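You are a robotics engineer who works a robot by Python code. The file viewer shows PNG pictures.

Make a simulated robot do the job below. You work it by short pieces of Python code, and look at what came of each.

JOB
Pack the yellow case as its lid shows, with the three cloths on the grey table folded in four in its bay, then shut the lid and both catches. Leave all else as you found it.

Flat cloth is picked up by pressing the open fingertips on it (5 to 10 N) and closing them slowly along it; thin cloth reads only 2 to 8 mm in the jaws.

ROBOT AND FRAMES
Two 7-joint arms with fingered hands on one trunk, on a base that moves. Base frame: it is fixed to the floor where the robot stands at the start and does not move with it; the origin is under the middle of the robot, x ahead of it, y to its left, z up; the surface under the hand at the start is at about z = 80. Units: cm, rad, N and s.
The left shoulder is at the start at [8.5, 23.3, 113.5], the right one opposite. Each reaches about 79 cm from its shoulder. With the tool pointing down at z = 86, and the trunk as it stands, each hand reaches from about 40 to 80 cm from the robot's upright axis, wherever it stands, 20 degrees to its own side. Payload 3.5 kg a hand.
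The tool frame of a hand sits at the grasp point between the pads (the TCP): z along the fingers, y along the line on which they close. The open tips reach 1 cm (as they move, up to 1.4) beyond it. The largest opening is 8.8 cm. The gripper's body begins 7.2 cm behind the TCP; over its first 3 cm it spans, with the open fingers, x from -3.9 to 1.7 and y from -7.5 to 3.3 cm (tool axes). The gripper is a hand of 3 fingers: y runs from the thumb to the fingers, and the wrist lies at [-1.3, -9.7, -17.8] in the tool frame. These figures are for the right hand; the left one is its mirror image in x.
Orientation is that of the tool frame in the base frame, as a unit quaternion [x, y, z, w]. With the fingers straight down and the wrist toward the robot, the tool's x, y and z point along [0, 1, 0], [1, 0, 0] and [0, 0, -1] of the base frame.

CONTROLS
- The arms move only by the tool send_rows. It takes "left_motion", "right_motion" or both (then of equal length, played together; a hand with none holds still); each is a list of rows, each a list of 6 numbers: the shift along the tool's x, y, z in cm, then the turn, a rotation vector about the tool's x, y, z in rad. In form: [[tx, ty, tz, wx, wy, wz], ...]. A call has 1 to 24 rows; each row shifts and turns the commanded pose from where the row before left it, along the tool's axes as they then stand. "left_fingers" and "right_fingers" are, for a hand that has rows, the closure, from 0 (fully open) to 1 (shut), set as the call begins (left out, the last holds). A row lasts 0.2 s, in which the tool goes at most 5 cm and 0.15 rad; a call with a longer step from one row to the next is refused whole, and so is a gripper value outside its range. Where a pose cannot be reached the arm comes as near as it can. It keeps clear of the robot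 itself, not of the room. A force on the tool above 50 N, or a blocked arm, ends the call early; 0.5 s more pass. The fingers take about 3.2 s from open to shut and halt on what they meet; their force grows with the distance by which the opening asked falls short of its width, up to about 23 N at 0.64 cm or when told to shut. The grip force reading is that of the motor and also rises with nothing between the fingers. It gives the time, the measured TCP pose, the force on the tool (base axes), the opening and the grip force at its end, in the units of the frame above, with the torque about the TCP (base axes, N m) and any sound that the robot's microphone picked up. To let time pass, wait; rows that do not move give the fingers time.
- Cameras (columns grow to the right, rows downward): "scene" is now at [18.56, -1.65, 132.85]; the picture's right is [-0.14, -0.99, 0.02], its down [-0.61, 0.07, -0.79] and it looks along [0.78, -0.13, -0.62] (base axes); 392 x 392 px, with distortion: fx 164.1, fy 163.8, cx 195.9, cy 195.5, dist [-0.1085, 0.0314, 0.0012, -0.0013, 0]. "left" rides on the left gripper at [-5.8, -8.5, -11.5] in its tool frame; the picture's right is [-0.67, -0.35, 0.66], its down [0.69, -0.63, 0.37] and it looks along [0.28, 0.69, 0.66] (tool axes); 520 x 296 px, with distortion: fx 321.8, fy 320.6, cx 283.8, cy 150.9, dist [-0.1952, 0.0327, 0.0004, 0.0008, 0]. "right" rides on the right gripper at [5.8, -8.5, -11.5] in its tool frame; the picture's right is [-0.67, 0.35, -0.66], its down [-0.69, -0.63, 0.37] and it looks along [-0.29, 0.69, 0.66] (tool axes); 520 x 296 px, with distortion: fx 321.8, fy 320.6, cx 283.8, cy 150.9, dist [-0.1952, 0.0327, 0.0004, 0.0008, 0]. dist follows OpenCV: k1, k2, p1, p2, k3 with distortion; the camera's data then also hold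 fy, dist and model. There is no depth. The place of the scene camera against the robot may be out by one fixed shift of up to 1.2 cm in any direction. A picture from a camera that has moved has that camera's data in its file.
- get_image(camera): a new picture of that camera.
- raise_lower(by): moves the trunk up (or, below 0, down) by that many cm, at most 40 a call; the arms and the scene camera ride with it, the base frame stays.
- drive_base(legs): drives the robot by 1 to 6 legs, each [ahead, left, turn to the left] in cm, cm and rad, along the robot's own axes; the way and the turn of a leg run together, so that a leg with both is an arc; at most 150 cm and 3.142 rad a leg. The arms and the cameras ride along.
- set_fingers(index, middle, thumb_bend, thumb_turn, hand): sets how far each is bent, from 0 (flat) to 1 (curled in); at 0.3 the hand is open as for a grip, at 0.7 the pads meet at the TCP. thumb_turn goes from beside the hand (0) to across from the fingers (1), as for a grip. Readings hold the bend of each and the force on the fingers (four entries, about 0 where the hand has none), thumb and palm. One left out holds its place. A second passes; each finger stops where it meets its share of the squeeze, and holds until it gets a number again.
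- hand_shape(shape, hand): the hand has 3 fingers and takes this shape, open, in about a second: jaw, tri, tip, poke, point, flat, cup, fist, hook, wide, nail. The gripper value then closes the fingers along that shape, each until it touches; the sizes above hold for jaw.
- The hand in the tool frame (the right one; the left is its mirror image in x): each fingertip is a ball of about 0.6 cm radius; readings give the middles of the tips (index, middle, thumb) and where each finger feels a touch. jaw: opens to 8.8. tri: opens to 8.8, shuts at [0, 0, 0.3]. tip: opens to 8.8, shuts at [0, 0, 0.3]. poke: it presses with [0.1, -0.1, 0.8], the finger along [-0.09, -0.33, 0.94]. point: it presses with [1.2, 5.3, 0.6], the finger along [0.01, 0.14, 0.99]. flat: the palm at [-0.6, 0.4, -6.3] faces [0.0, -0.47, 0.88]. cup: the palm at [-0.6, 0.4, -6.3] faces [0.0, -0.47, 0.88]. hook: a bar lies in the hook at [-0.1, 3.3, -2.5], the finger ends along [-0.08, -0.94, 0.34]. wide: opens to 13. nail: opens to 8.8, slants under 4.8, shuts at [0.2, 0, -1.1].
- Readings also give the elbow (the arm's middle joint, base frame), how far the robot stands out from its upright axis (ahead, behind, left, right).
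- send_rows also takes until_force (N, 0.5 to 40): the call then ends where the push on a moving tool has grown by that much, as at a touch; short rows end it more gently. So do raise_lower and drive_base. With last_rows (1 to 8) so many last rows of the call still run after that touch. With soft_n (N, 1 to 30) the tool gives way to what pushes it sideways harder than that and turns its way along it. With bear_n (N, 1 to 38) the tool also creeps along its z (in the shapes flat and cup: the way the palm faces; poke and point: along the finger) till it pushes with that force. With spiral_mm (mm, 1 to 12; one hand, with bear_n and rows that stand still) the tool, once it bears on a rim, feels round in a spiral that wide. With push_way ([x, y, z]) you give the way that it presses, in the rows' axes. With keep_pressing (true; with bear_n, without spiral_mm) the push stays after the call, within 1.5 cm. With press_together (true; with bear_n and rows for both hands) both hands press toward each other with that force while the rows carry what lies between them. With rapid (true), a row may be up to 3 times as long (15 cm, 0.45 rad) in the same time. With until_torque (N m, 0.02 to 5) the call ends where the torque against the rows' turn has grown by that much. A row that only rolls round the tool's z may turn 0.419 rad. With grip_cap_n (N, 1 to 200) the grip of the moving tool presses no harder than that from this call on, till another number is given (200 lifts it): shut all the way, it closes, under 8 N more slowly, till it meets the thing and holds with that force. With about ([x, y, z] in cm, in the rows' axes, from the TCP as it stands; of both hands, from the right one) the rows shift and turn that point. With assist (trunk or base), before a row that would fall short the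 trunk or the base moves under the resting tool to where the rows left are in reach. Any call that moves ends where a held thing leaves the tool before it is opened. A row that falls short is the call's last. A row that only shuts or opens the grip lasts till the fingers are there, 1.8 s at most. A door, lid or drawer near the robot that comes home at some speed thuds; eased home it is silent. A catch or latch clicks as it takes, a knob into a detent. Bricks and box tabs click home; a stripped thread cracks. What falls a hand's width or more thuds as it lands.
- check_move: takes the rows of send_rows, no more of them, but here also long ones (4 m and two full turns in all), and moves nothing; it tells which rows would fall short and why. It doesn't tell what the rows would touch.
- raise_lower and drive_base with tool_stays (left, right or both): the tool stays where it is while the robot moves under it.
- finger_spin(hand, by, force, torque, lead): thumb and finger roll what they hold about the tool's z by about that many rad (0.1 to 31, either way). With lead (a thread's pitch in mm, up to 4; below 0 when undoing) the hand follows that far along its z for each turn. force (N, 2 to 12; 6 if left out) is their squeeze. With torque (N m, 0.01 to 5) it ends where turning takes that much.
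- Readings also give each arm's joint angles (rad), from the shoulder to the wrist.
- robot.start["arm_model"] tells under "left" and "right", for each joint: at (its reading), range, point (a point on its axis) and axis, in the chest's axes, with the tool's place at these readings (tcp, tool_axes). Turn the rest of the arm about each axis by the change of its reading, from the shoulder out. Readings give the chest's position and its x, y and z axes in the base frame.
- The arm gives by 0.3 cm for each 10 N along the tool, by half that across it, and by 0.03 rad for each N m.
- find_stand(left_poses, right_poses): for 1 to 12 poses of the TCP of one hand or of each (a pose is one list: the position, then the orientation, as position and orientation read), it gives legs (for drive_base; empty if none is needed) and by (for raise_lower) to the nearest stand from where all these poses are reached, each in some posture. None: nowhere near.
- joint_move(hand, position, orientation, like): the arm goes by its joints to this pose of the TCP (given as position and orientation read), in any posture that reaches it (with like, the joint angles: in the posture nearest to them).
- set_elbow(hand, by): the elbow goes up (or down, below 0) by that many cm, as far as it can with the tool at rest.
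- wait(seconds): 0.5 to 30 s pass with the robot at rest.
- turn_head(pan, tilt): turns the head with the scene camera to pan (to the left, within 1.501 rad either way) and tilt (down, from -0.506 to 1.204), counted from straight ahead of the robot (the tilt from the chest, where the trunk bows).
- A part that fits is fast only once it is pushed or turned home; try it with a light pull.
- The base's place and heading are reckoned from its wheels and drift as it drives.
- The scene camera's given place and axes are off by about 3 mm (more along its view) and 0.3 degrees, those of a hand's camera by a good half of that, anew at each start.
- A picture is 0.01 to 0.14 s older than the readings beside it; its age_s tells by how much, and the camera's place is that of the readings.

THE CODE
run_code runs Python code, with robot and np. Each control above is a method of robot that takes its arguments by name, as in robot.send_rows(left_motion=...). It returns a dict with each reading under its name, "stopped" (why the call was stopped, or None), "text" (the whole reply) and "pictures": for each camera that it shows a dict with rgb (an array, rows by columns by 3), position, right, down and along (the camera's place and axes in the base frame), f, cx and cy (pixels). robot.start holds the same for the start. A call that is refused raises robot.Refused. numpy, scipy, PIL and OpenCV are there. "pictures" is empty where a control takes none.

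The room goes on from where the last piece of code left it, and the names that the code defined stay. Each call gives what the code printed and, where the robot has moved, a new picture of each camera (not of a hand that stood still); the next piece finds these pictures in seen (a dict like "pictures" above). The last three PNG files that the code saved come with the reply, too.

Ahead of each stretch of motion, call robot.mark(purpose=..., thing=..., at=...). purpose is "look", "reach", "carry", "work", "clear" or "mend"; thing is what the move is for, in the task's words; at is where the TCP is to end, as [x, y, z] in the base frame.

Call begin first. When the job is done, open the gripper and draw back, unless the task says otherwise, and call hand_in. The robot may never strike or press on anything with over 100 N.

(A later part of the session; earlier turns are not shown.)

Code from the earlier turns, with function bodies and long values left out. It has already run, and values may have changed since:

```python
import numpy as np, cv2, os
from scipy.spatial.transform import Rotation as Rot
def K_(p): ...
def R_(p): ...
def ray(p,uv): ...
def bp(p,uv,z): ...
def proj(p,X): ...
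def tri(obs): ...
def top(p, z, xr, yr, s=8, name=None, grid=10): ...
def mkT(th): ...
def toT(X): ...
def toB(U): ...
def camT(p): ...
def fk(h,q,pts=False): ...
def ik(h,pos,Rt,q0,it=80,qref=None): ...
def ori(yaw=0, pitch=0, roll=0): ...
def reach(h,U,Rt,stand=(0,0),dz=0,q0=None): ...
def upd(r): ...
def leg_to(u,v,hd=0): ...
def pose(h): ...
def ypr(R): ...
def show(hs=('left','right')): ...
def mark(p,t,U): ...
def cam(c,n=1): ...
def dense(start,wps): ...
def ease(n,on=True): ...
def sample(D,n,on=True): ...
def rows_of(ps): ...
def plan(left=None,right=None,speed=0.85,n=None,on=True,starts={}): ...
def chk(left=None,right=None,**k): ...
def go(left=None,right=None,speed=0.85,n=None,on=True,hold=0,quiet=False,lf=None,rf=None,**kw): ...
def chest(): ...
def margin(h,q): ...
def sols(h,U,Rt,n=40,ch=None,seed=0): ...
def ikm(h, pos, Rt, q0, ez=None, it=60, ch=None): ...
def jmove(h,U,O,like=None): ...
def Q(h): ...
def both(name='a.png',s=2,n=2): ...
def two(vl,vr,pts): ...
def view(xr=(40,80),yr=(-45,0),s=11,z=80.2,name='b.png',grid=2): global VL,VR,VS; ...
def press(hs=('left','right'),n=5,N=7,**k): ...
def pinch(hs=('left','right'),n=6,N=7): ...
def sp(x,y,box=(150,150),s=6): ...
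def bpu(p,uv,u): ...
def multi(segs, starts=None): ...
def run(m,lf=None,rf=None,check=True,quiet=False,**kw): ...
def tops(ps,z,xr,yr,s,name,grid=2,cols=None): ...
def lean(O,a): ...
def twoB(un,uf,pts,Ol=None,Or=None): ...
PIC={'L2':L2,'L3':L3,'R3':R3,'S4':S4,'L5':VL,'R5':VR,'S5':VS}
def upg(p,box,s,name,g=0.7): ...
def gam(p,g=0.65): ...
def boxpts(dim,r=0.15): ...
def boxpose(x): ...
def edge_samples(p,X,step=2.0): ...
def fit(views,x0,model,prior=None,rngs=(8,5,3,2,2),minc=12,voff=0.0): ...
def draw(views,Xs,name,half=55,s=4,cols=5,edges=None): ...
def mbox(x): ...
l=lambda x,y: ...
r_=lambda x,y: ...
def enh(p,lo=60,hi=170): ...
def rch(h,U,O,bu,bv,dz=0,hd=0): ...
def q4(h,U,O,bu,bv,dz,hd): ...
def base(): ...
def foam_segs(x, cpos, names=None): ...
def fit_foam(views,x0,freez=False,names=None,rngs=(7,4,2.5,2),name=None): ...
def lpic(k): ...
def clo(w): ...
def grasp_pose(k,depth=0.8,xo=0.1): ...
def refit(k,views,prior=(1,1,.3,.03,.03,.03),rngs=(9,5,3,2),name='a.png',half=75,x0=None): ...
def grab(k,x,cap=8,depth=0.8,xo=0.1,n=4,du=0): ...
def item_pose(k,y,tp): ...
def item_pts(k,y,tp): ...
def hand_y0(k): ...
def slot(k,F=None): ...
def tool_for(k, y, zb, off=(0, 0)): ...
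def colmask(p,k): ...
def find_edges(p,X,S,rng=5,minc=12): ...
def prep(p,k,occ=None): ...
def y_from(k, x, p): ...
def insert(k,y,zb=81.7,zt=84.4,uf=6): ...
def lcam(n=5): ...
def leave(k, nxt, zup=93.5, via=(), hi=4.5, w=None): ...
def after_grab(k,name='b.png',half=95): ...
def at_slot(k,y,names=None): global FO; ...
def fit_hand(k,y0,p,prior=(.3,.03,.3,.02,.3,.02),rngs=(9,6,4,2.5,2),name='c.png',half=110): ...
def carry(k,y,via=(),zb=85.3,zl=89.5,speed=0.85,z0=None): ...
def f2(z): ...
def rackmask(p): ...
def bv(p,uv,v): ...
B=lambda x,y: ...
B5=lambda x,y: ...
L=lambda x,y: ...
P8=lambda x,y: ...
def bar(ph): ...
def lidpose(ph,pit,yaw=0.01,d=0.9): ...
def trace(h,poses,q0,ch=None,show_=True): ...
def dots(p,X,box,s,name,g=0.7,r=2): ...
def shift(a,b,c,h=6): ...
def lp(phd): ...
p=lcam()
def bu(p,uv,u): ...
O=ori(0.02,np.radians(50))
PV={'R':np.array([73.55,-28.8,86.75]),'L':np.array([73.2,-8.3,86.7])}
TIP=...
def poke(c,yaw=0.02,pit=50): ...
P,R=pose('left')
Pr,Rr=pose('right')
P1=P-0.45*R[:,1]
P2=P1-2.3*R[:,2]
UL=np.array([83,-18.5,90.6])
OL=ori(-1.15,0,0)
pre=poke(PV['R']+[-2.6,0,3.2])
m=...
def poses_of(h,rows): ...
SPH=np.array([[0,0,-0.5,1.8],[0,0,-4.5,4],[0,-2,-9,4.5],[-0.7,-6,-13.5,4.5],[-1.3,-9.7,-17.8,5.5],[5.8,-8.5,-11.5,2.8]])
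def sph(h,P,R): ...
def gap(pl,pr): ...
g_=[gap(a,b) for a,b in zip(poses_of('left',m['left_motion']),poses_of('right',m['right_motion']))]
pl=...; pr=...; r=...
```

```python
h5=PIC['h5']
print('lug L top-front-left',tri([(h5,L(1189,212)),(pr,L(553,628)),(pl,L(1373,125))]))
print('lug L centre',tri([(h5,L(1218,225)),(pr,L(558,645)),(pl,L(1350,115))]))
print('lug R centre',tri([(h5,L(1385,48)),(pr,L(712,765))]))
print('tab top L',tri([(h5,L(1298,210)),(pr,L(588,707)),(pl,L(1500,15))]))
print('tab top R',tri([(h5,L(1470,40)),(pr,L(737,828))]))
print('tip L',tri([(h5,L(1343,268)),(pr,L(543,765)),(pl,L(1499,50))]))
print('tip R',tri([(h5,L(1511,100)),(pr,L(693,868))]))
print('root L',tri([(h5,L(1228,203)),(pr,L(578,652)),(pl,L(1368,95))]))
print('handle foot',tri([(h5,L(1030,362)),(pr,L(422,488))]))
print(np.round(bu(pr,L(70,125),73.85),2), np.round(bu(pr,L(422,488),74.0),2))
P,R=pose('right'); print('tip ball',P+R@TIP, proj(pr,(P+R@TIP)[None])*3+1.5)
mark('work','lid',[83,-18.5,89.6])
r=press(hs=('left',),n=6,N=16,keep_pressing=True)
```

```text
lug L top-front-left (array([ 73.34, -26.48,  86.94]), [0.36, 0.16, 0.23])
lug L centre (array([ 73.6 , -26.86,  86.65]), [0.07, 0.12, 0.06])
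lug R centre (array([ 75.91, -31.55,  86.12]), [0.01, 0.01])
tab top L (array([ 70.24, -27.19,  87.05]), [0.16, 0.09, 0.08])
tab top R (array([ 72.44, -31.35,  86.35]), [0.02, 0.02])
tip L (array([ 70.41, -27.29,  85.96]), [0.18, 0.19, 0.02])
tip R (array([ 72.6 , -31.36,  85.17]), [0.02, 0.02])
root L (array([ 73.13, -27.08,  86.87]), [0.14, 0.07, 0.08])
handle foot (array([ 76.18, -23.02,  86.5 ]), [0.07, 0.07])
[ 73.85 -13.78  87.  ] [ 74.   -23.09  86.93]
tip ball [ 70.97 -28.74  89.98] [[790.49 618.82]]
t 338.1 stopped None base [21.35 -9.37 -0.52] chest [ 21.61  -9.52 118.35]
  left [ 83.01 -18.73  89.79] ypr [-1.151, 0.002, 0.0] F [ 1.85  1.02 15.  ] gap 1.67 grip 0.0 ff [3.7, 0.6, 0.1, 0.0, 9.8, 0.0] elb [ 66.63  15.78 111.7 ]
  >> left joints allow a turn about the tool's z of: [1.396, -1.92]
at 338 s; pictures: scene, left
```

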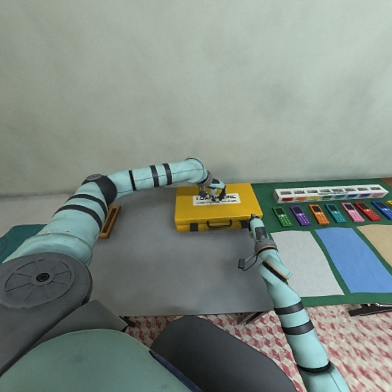

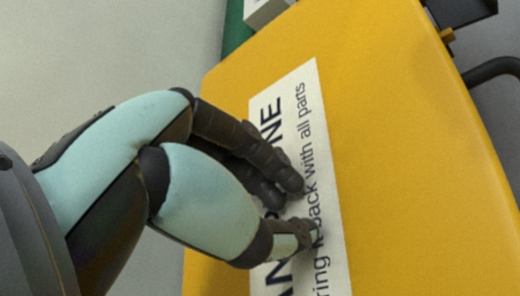

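```python
PV['R']=np.array([73.6,-28.75,86.65])
def cc(side,a,rho=2.15,off=0.7):
    a=np.radians(a); return PV[side]+rho*np.array([-np.cos(a),0,-np.sin(a)])+off*np.array([-np.sin(a),0,np.cos(a)])
mark('work','catches',poke(cc('R',90))[0])
m=multi([dict(right=[poke(cc('R',0)+[-0.05,0,0.6])],n=3,on=False),dict(right=[poke(cc('R',a)) for a in (0,15,30,45,60,75,90)],n=14,on=False)])
r=run(m,until_force=14)
print(r['text'])
pr=cam('right',5); PIC['r2']=pr; upg(pr,(0,0,520,296),3,'b.png'); pl=lcam(); upg(pl,(340,0,520,120),8,'a.png')
P,R=pose('right'); print('ball',P+R@np.array(r['right_fingertips'][0]))
```

```text
rows 17
t 342.9 stopped None base [21.27 -9.39 -0.52] chest [ 21.53  -9.54 118.36]
  right [ 72.43 -28.95  84.54] ypr [0.014, 0.873, 0.008] F [-3.93 -0.99  1.2 ] gap 0.0 grip 0.1 ff [3.6, 0.0, 0.0, 0.1, 0.0, 0.1] elb [ 24.01 -34.22  89.7 ]
  >> right joints allow a turn about the tool's z of: [0.0, -3.316]
time: 342.9
left_position: [57.9, -62.41, 89.86]
left_orientation: [0.996, -0.09, -0.001, 0.004]
left_ft_force: [1.6, -1.1, 16.8]
left_still pressing with: 16
left_wrist_torque: [-0.02, 0.05, -0.14]
left_finger_gap: 1.65
left_finger_force: 0.0
left_shape: jaw
left_bend: [0.61, 0.63, 0.62, 1.0]
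left_finger forces: [8.2, 0.0, 0.0, 0.1, 7.0, 0.0]
left_fingertips: [[-0.53, 1.48, 0.48], [0.83, 1.48, 0.24], [0.15, -1.74, 0.29]]
left_touch: [[-0.78, 1.61, 1.12], -, [-0.14, -1.95, 0.93]]
left_joint angles: [1.042, 1.025, -1.014, 1.506, 1.573, -0.935, 0.281]
left_elbow: [63.9, -24.6, 111.6]
right_position: [43.43, -64.79, 84.54]
right_orientation: [0.798, 0.43, 0.203, 0.371]
right_ft_force: [-3.8, 1.4, 1.2]
right_wrist_torque: [-0.01, -0.11, -0.05]
right_finger_gap: 0.0
right_finger_force: 0.1
right_shape: poke
right_bend: [0.71, 0.93, 1.0, 1.0]
right_finger forces: [3.6, 0.0, 0.0, 0.1, 0.0, 0.1]
right_fingertips: [[0.18, -0.2, 0.24], [-0.86, -0.26, -3.94], [0.49, -0.31, -3.32]]
right_touch: [[0.33, 0.0, 0.75], -, -]
right_joint angles: [0.379, -0.049, -0.541, 1.391, -0.651, -0.19, 0.848]
right_elbow: [0.5, -41.8, 89.7]
right joints allow a turn about the tool's z of: [0.0, -3.316]
trunk travel left (down, up): [-26.0, 19.5]
robot x, y, heading: [12.38, -19.92, -1.119]
stands out: [63.0, 24.0, 51.0, 30.0]
chest position: [12.38, -20.03, 118.36]
chest axes: [[0.4369, -0.8937, -0.102], [0.8984, 0.4392, 0.0], [0.0448, -0.0917, 0.9948]]
head pan, tilt: [0.497, 0.682]
ball [ 72.48 -28.77  84.23]
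at 343 s; pictures: scene, right, b.png, a.png
```

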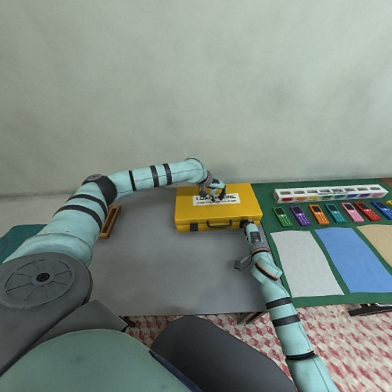

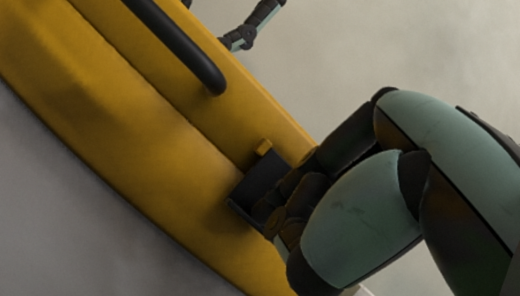

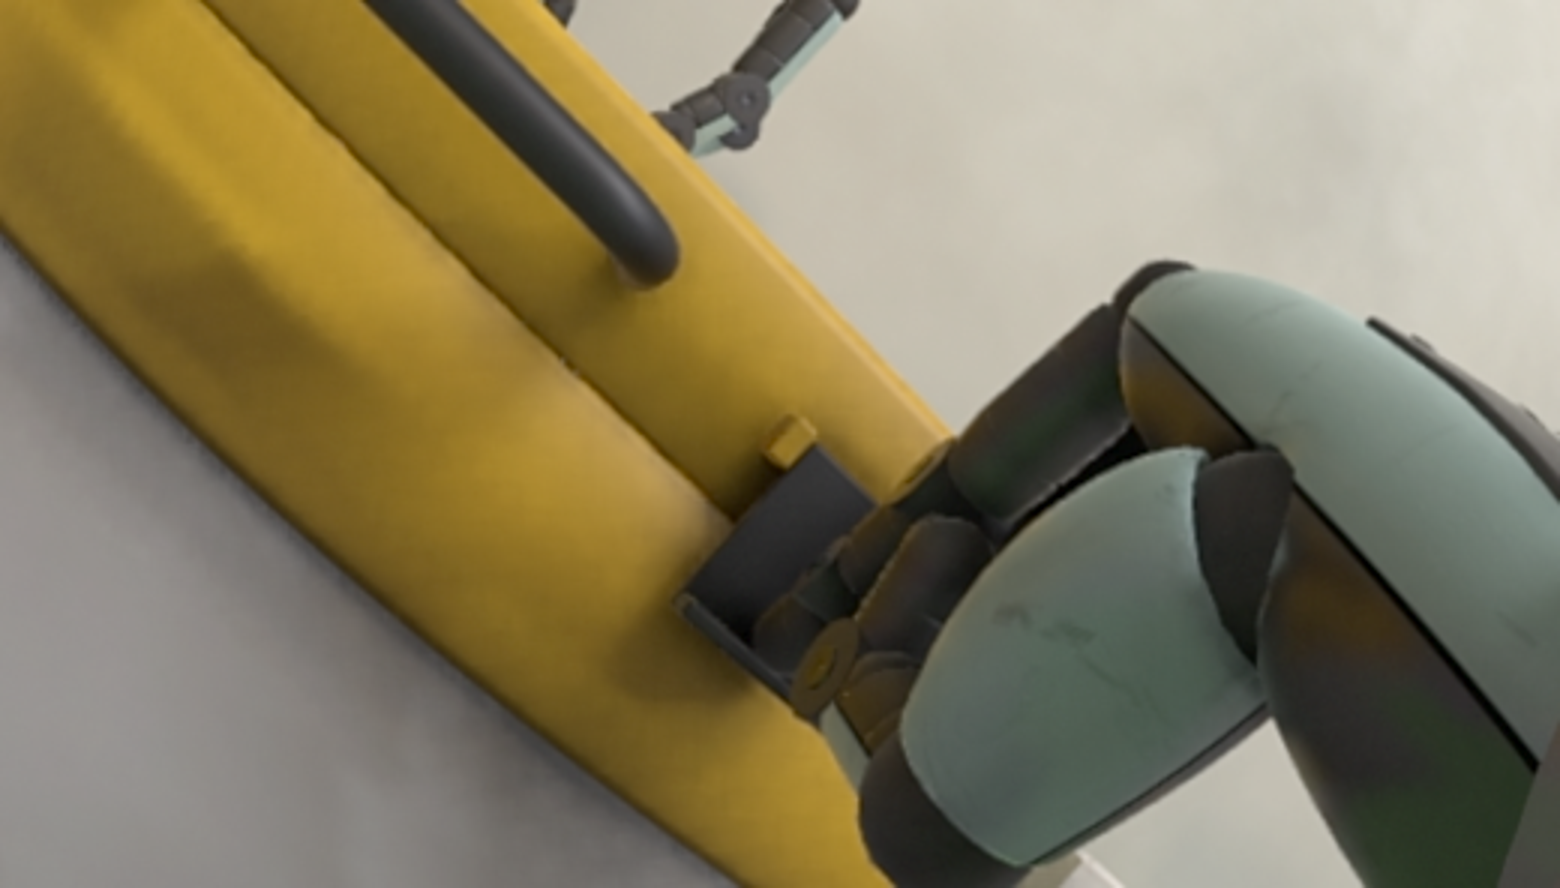

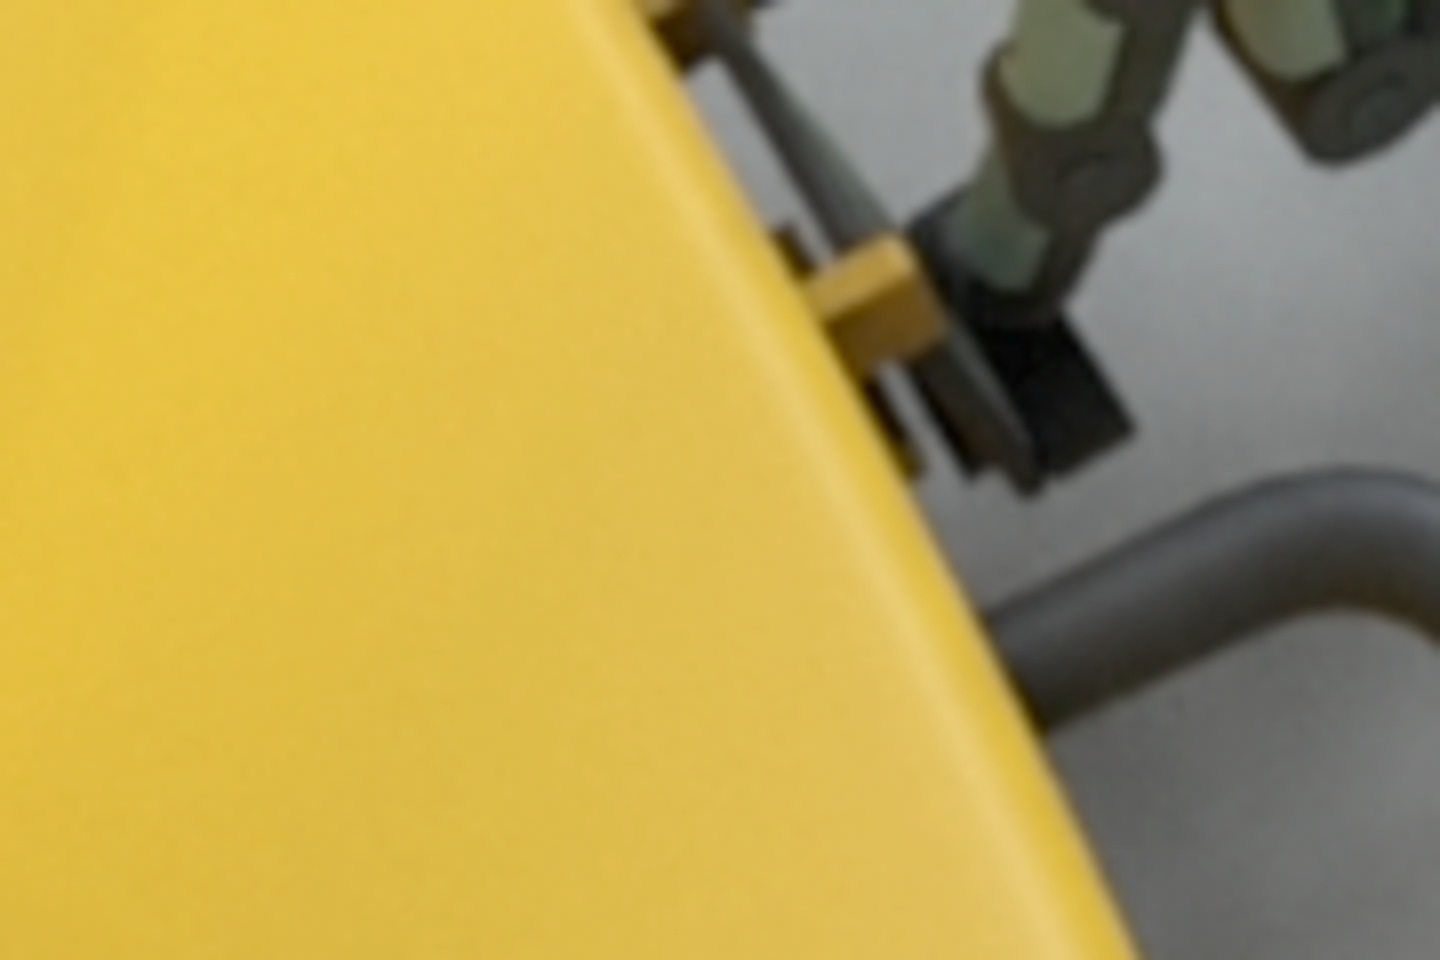

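```python
def snd(r): return [l for l in r['text'].split('\n') if any(w in l.lower() for w in('sound','click','thud','hear','microph'))]
P,R=pose('right'); U=P+[0.92,0,0.4]; mark('work','catches',U)
r=go(right=[(U,R)],n=5,on=False,until_force=14,quiet=True); show(['left','right']); print(snd(r),r['right_fingertips'],r['right_touch'])
pr=cam('right',5); PIC['r3']=pr; upg(pr,(0,0,520,296),3,'b.png'); pl=lcam(); PIC['k3']=pl; upg(pl,(340,0,520,120),8,'a.png')
P,R=pose('right'); print('ball',P+R@np.array(r['right_fingertips'][0]))
```

```text
t 344.4 stopped None base [21.09 -9.39 -0.52] chest [ 21.36  -9.54 118.39]
  left [ 82.91 -18.72  89.82] ypr [-1.153, -0.002, 0.004] F [ 2.86  4.5  15.5 ] gap 1.65 grip 0.0 ff [0.1, 0.1, 0.0, 0.0, 14.4, 0.0] elb [ 66.69  15.69 111.6 ]
  right [ 73.07 -29.06  84.93] ypr [0.016, 0.87, 0.004] F [-9.9  -4.47  0.8 ] gap 0.0 grip 0.0 ff [11.2, 0.0, 0.1, 0.0, 0.0, 0.0] elb [ 25.06 -35.56  90.2 ]
  >> right joints allow a turn about the tool's z of: [0.0, -3.491]
[] [[0.3, -0.72, -0.03], [-0.86, -0.26, -3.94], [0.39, -0.36, -3.46]] [[0.47, -0.55, 0.67], None, None]
ball [ 72.58 -28.76  84.4 ]
at 344 s; pictures: scene, right, b.png, a.png
```

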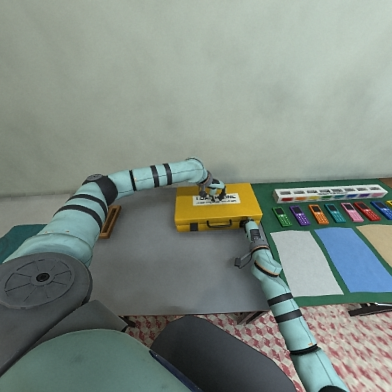

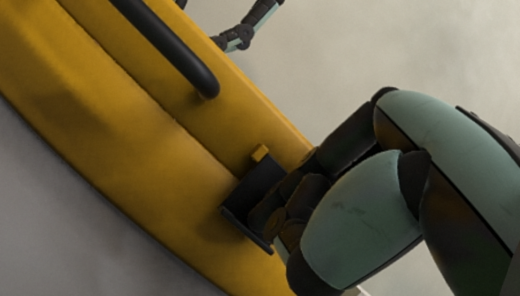

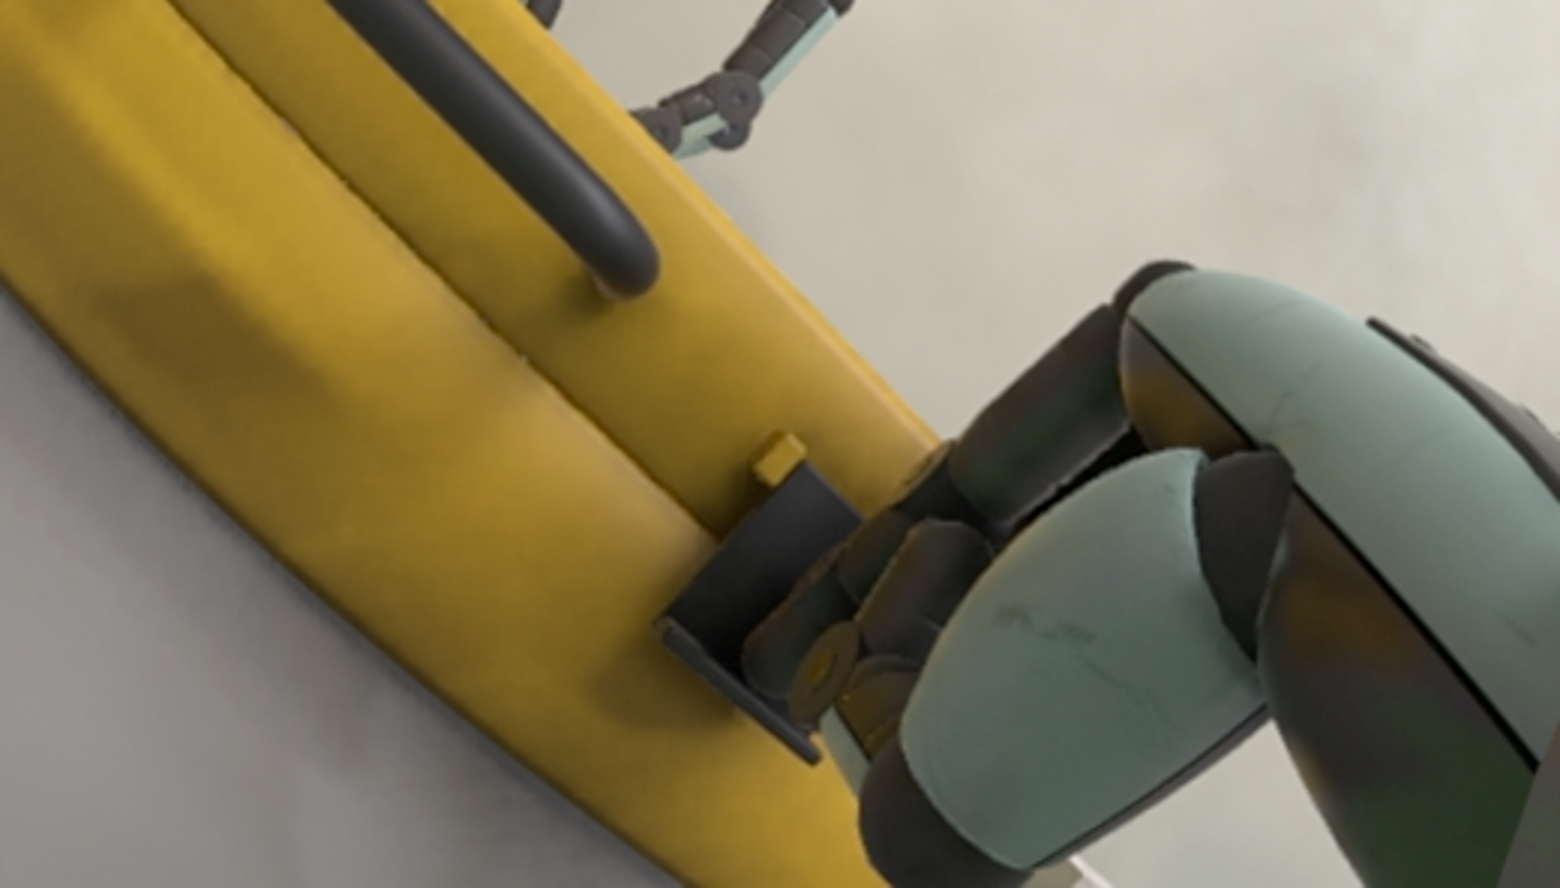

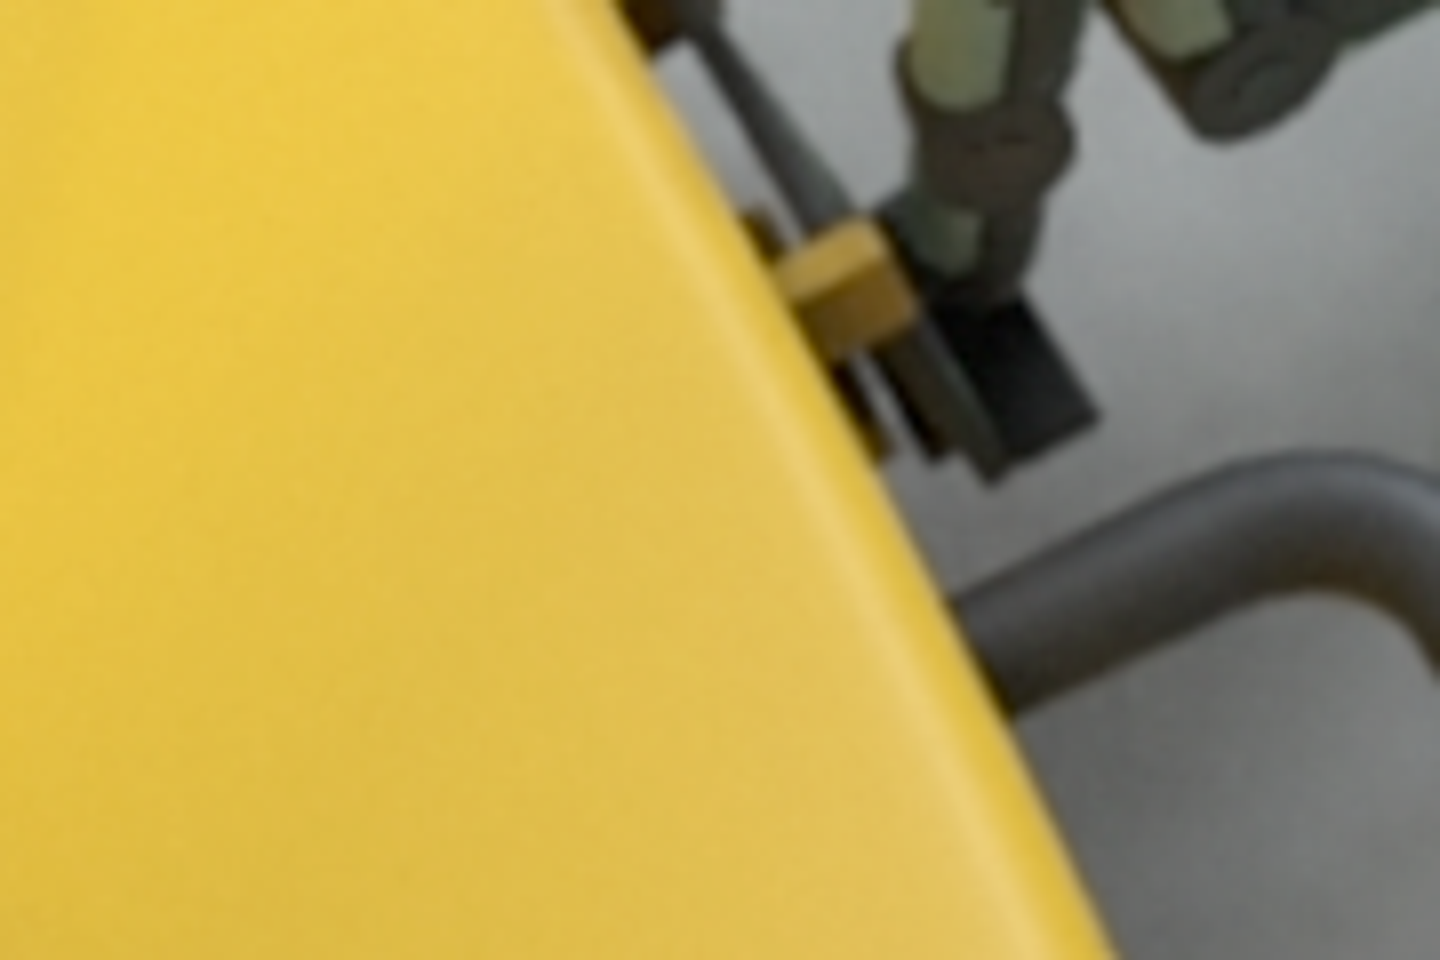

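```python
mark('work','lid',[83,-18.5,89.6]); r=press(hs=('left',),n=4,N=26,keep_pressing=True); print(snd(r))
P,R=pose('right'); U=P+[1.0,0,0.3]; mark('work','catches',U)
r=go(right=[(U,R)],n=6,on=False,until_force=13,quiet=True); show(['left','right']); print(snd(r),r['right_fingertips'],r['right_touch'])
pr=cam('right',5); PIC['r4']=pr; upg(pr,(0,0,520,296),3,'b.png'); pl=lcam(); PIC['k4']=pl; upg(pl,(340,0,520,120),8,'a.png')
P,R=pose('right'); print('ball',P+R@np.array(r['right_fingertips'][0])); print(r['text'][-250:])
```

```text
t 345.8 stopped None base [20.93 -9.29 -0.52] chest [ 21.19  -9.44 118.39]
  left [ 82.9  -18.58  89.83] ypr [-1.153, -0.003, 0.006] F [ 3.3   6.86 25.9 ] gap 1.51 grip 0.1 ff [0.0, 0.0, 0.1, 0.0, 24.9, 0.0] elb [ 66.66  15.56 111.6 ]
  >> left joints allow a turn about the tool's z of: [1.222, -1.92]
[]
t 347.4 stopped None base [20.7  -9.37 -0.52] chest [ 20.96  -9.51 118.43]
  left [ 82.72 -18.74  89.81] ypr [-1.153, -0.0, 0.002] F [ 4.01  2.99 25.  ] gap 1.19 grip 0.0 ff [3.7, 2.6, 0.0, 0.0, 17.9, 0.0] elb [ 66.66  15.56 111.5 ]
  right [ 73.49 -29.05  85.17] ypr [0.023, 0.871, -0.0] F [-24.53  -3.46  -1.9 ] gap 0.0 grip 0.0 ff [24.9, 0.1, 0.0, 0.1, 0.1, 0.1] elb [ 25.81 -36.14  90.7 ]
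  >> right joints allow a turn about the tool's z of: [0.0, -3.491]
  >> heard: click
['heard: click'] [[0.28, -0.83, -0.11], [-0.86, -0.26, -3.94], [0.49, -0.35, -3.41]] [[0.63, -0.75, 0.63], None, None]
ball [ 72.86 -28.78  84.61]
y, heading: [12.37, -19.92, -1.121]
stands out: [63.0, 24.0, 51.0, 30.0]
chest position: [11.93, -19.69, 118.43]
chest axes: [[0.4372, -0.8941, -0.0971], [0.8985, 0.4391, 0.0022], [0.0406, -0.0882, 0.9953]]
head pan, tilt: [0.497, 0.682]
heard: click
at 347 s; pictures: scene, right, left, b.png, a.png
```

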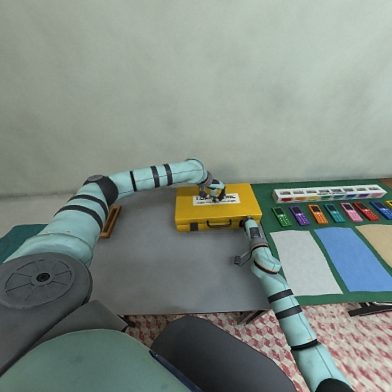

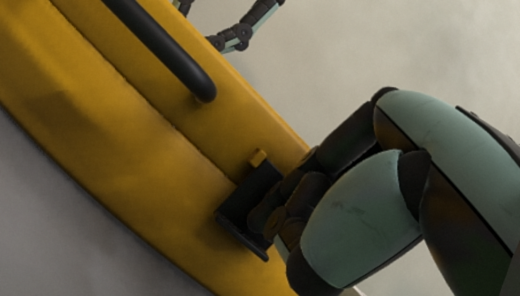

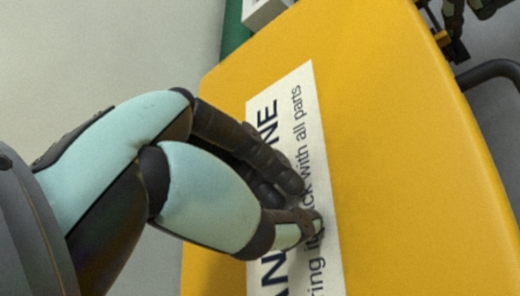

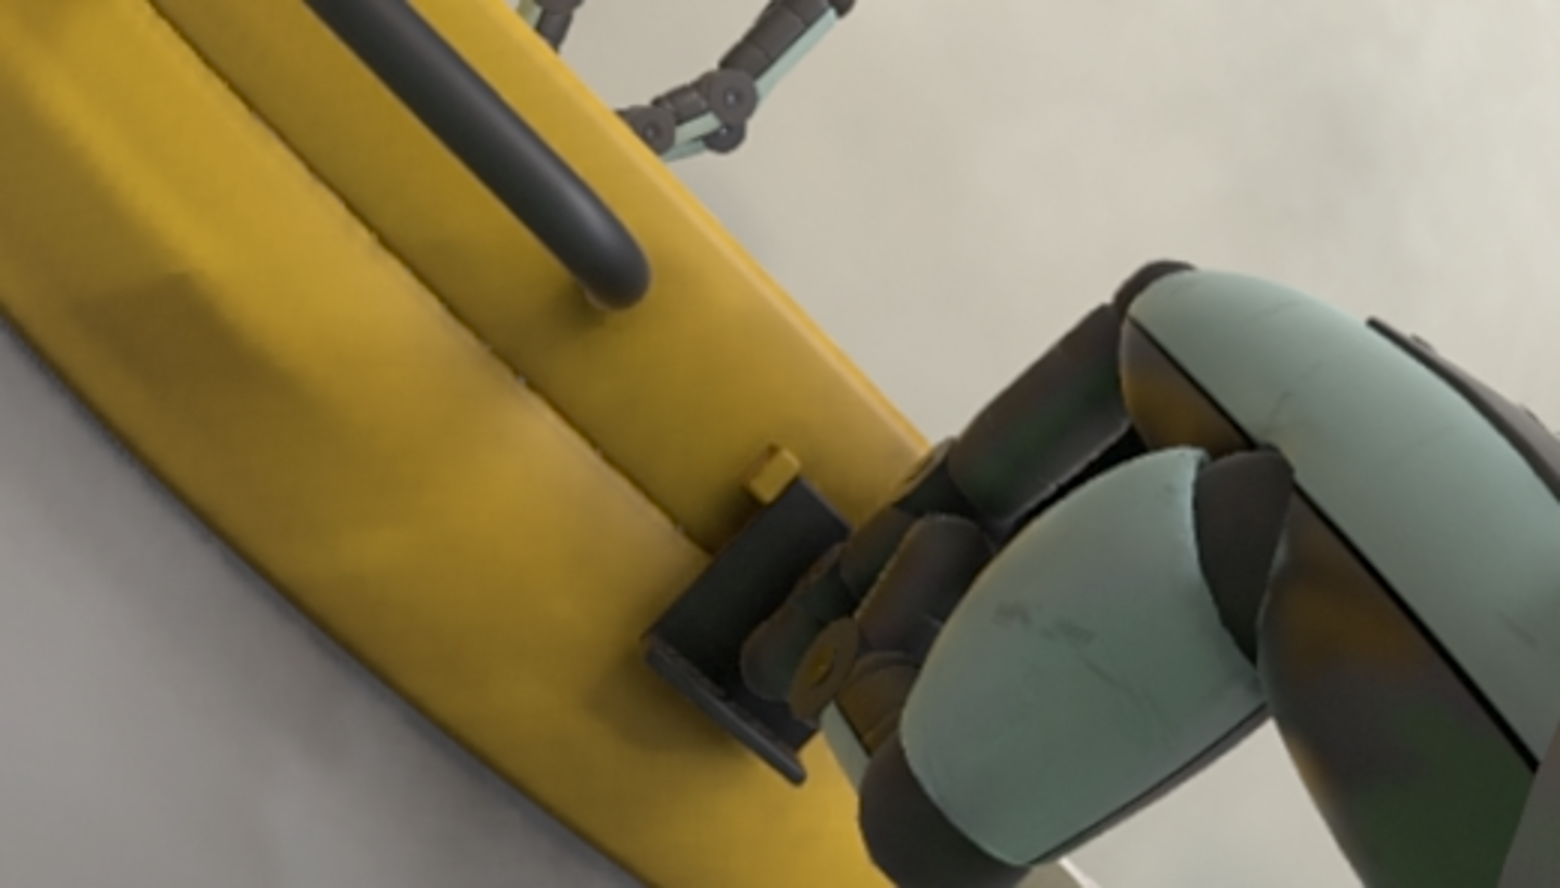

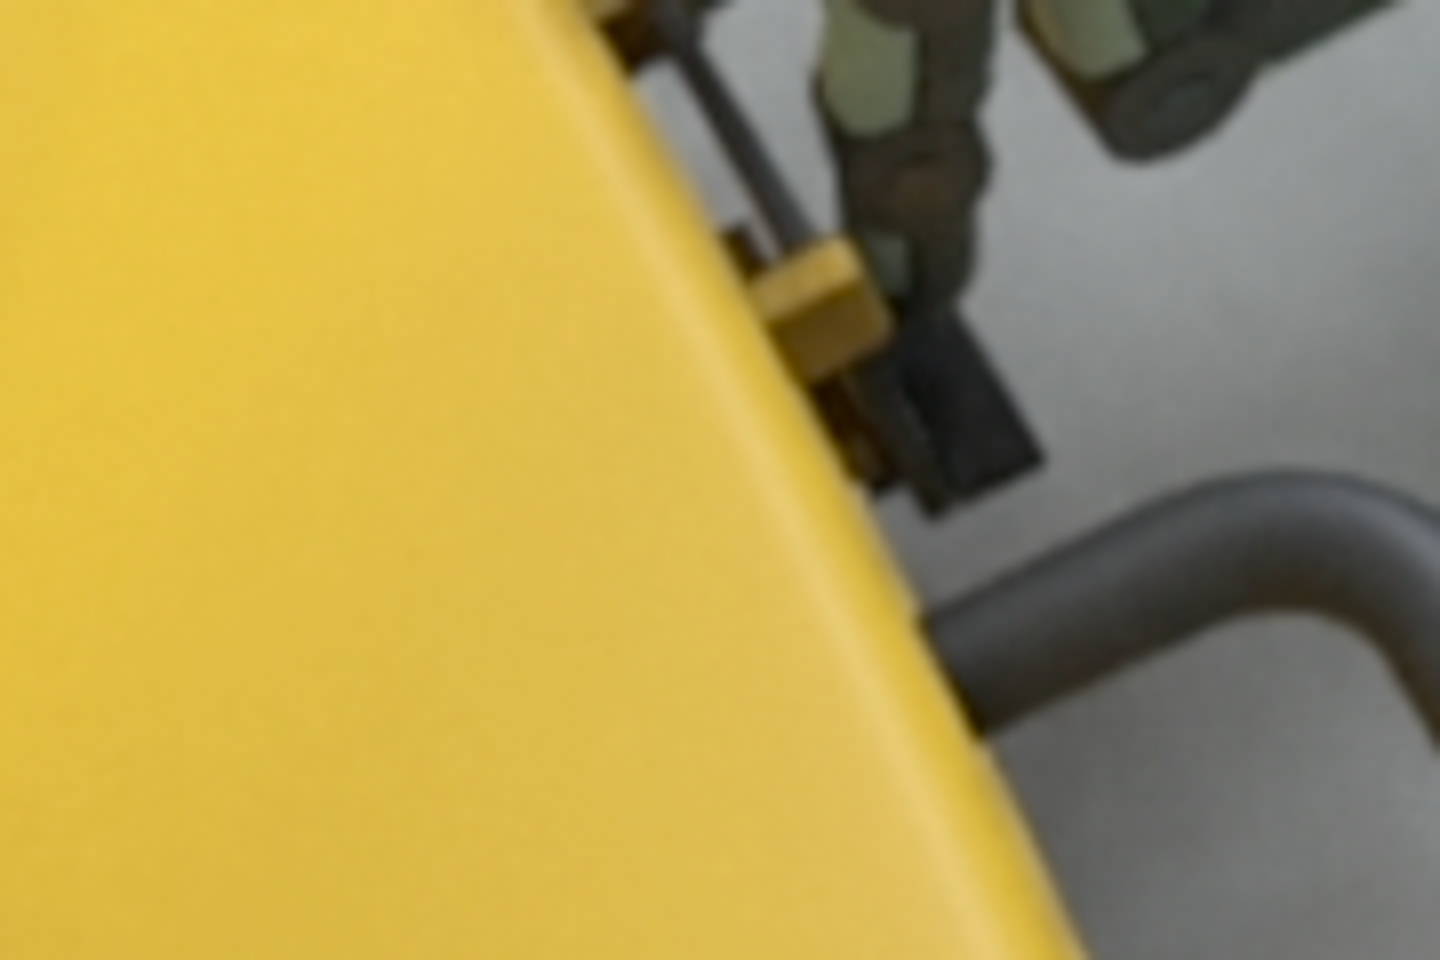

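```python
P,R=pose('right'); PV['L']=np.array([73.25,-8.3,86.65]); YL=0.3
pre=poke(PV['L']+[-2.5,0,2.6],YL)
m=multi([dict(right=[(P+[-1.3,0,0.15],R)],n=3,on=False),dict(right=[(P+[-3,0,1.8],R),(np.array([69.3,-25,90.2]),ori(0.06,0.85)),(np.array([69.3,-13,90.7]),ori(0.25,0.85)),pre],n=12)])
ps=poses_of('right',m['right_motion']); print(np.round([gap(pose('left'),b) for b in ps],1))
full=multi([dict(right=[(P+[-1.3,0,0.15],R),(P+[-3,0,1.8],R),(np.array([69.3,-25,90.2]),ori(0.06,0.85)),(np.array([69.3,-13,90.7]),ori(0.25,0.85)),pre],n=14),dict(right=[poke(cc('L',a),YL) for a in (0,30,60,90)]+[(poke(cc('L',90),YL)[0]+[2,0,.7],None)],n=8)])
c=robot.check_move(**full); print(c['text'])
if 'every row is in reach' in c['text']:
    mark('reach','catches',poke(cc('L',0),YL)[0])
    r=run(m); show(['left']); print(snd(r),r['right_fingertips'],Q('right'))
    pr=cam('right',5); PIC['r5']=pr; upg(pr,(0,0,520,296),3,'b.png'); pl=lcam(); PIC['k5']=pl; upg(pl,(340,0,520,120),8,'a.png')
    s=cam('scene',4); upg(s,(160,160,280,260),9,'c.png')
```

```text
[ 9.8 10.1 10.4 10.9 11.3 10.8  9.8  8.1  6.7  5.5  4.6  4.2  4.4  4.9  5.2]
every row is in reach
right fingertips at the last pose, as now bent (base frame): [[56.8, -49.1, 84.8], [54.0, -49.4, 87.6], [54.7, -48.2, 87.3]]
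rows 15
t 351.7 stopped None base [21.22 -9.33 -0.52] chest [ 21.48  -9.48 118.36]
  right [71.5  -8.64 89.32] ypr [0.304, 0.871, -0.003] F [-0.27 -1.03  0.4 ] gap 0.0 grip 0.0 ff [0.0, 0.0, 0.0, 0.1, 0.1, 0.0] elb [ 30.56 -33.86  92.9 ]
  >> right joints allow a turn about the tool's z of: [0.0, -2.269]
t 351.7 stopped None base [21.22 -9.33 -0.52] chest [ 21.48  -9.48 118.36]
  left [ 83.02 -18.87  89.8 ] ypr [-1.151, 0.013, -0.007] F [ 2.83 -0.24 24.7 ] gap 1.51 grip 0.0 ff [16.2, 0.4, 0.1, 0.0, 7.3, 0.0] elb [ 66.6   15.64 111.5 ]
  >> right joints allow a turn about the tool's z of: [0.0, -2.269]
[] [[0.2, 0.06, 0.31], [-0.86, -0.26, -3.94], [0.49, -0.35, -3.41]] [ 0.64 -0.1  -1.03  1.37 -0.67 -0.52  1.32]
at 352 s; pictures: scene, right, left, b.png, a.png, c.png
```

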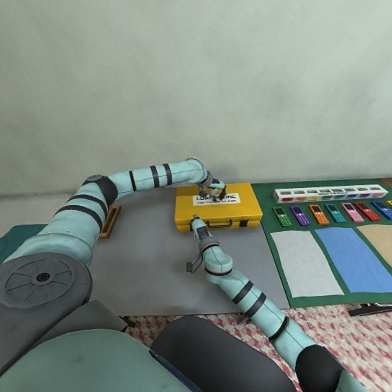

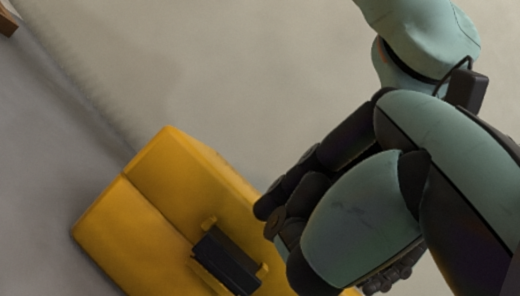

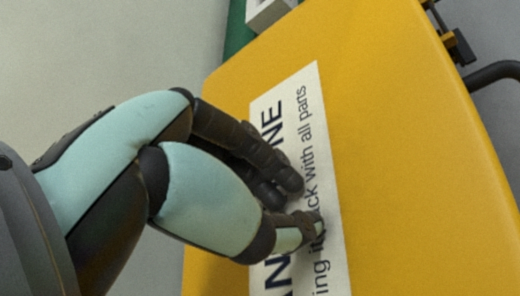

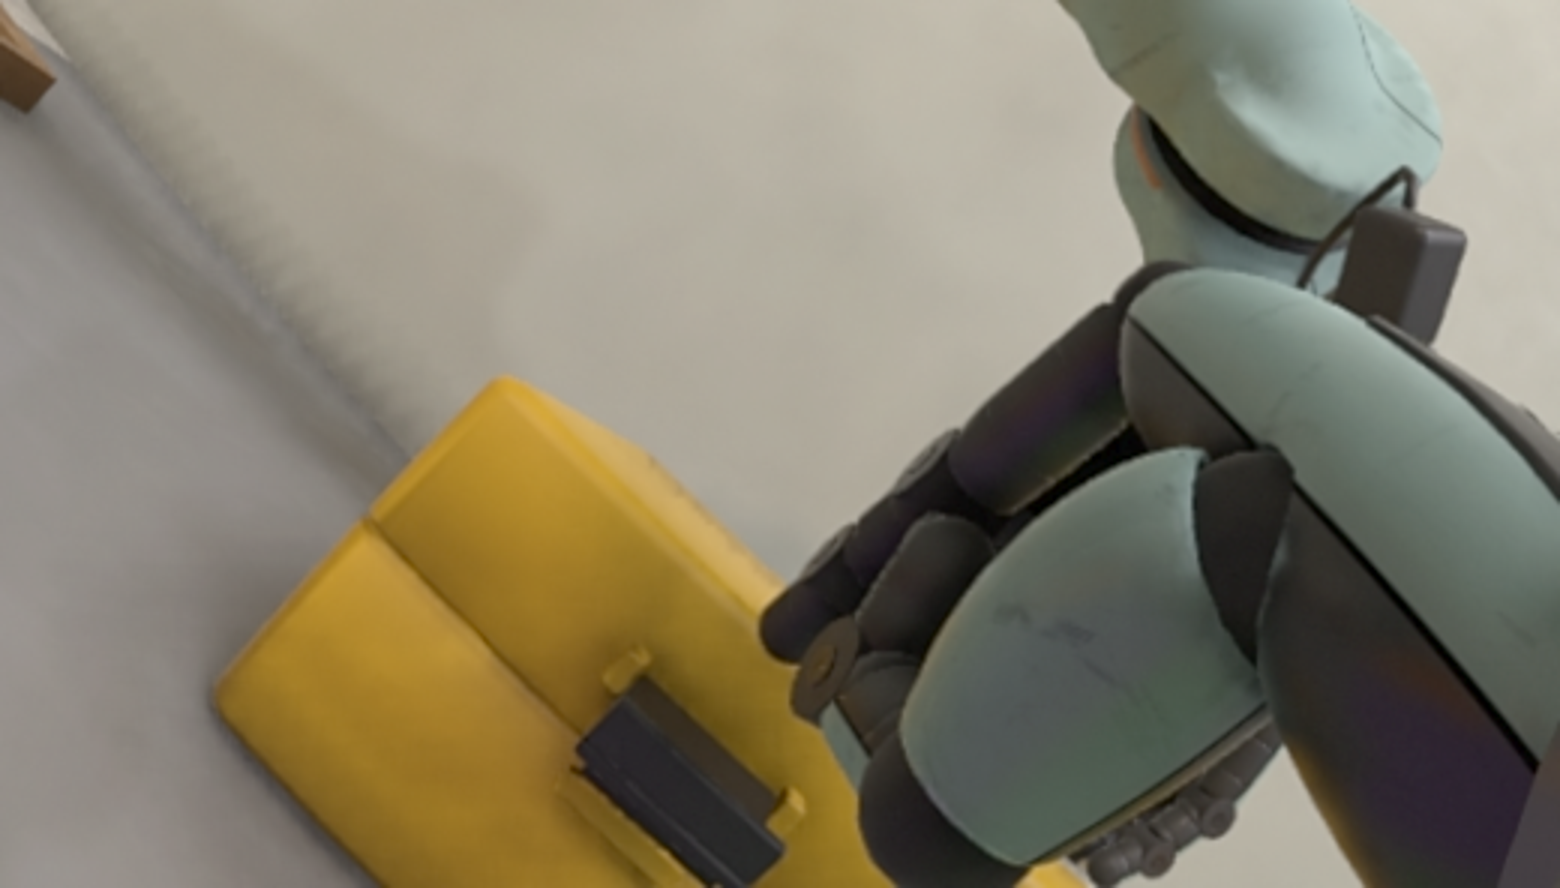

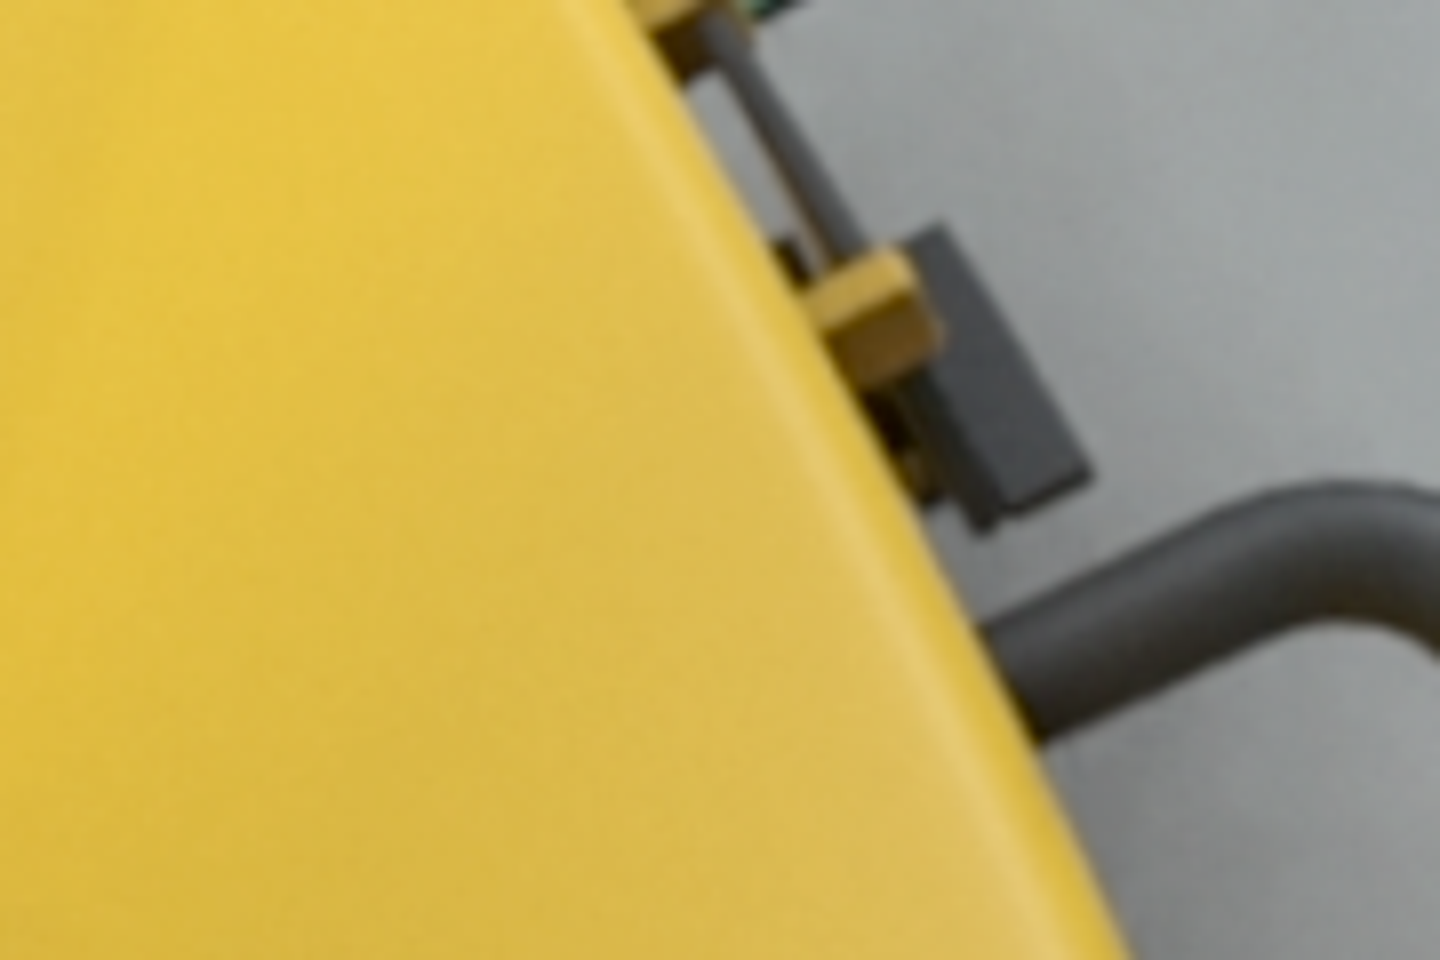

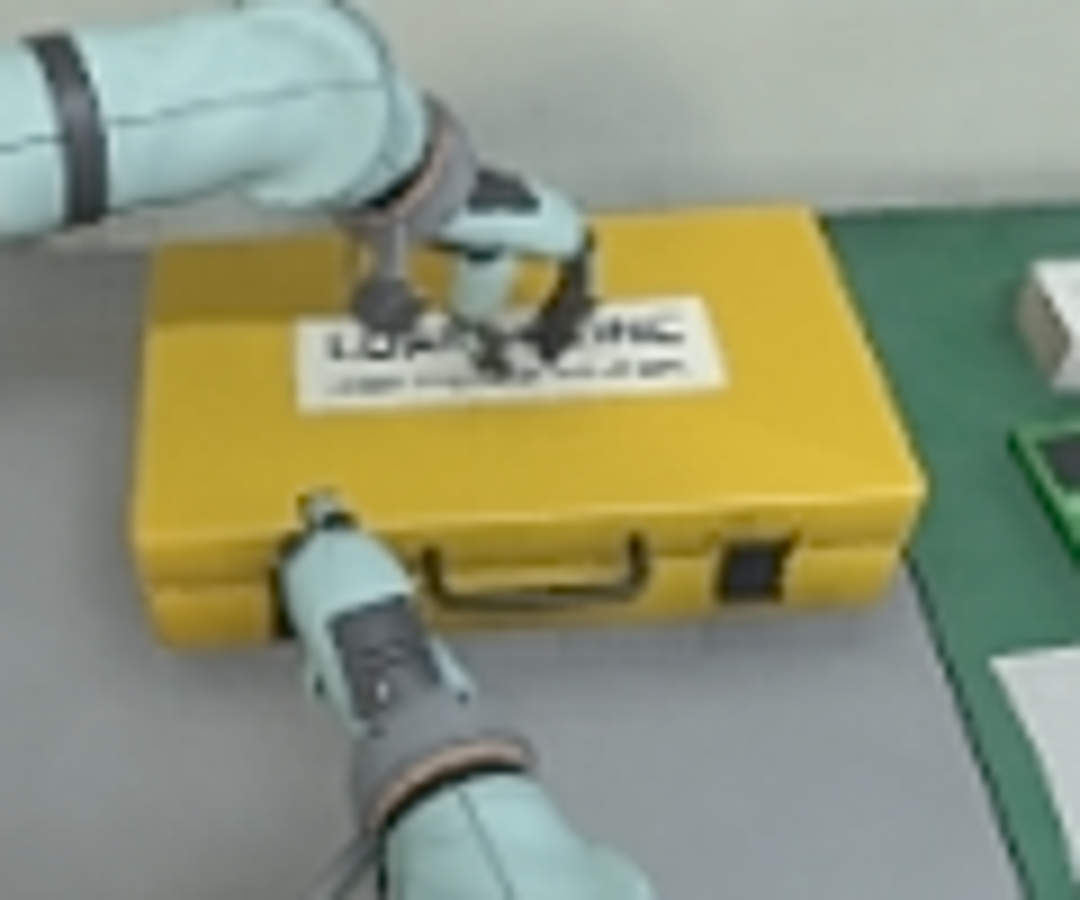

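```python
for u_ in (73.0,73.25,73.5): print(u_,np.round(bu(pr,L(627,670),u_),2),np.round(bu(pr,L(785,812),u_),2))
print('r1 check',np.round(bu(PIC['r1'],L(558,645),73.6),2),np.round(bu(PIC['r1'],L(712,765),73.65),2))
print('tri',tri([(h5,L(592,825)),(pr,L(785,812))]))
print('bottom',[np.round(bp(pr,L(*a),80.2),2) for a in((222,712),(385,882))],[np.round(bp(PIC['r2'],L(*a),80.2),2) for a in((10,228),(400,612),(735,880))])
print('tab',np.round(bu(pr,L(625,695),69.9),2),np.round(bu(pr,L(785,852),69.95),2),np.round(bu(pr,L(577,748),70.05),2))
P,R=pose('right'); print('ball',P+R@TIP)
```

```text
73.0 [73.   -6.92 86.61] [ 73.   -10.62  86.7 ]
73.25 [73.25 -6.91 86.56] [ 73.25 -10.67  86.65]
73.5 [73.5  -6.91 86.51] [ 73.5  -10.72  86.6 ]
r1 check [ 73.6  -26.81  86.54] [ 73.65 -30.63  86.67]
tri (array([ 73.13, -10.64,  86.74]), [0.06, 0.06])
bottom [array([73.56, -1.9 , 80.2 ]), array([73.68, -6.39, 80.2 ])] [array([ 73.8 , -15.13,  80.2 ]), array([ 73.84, -24.14,  80.2 ]), array([ 73.82, -31.74,  80.2 ])]
tab [69.9  -7.22 87.  ] [ 69.95 -10.43  86.91] [70.05 -7.25 85.92]
ball [71.84 -8.27 89.3 ]
at 352 s; pictures: none, as the robot has not moved
```

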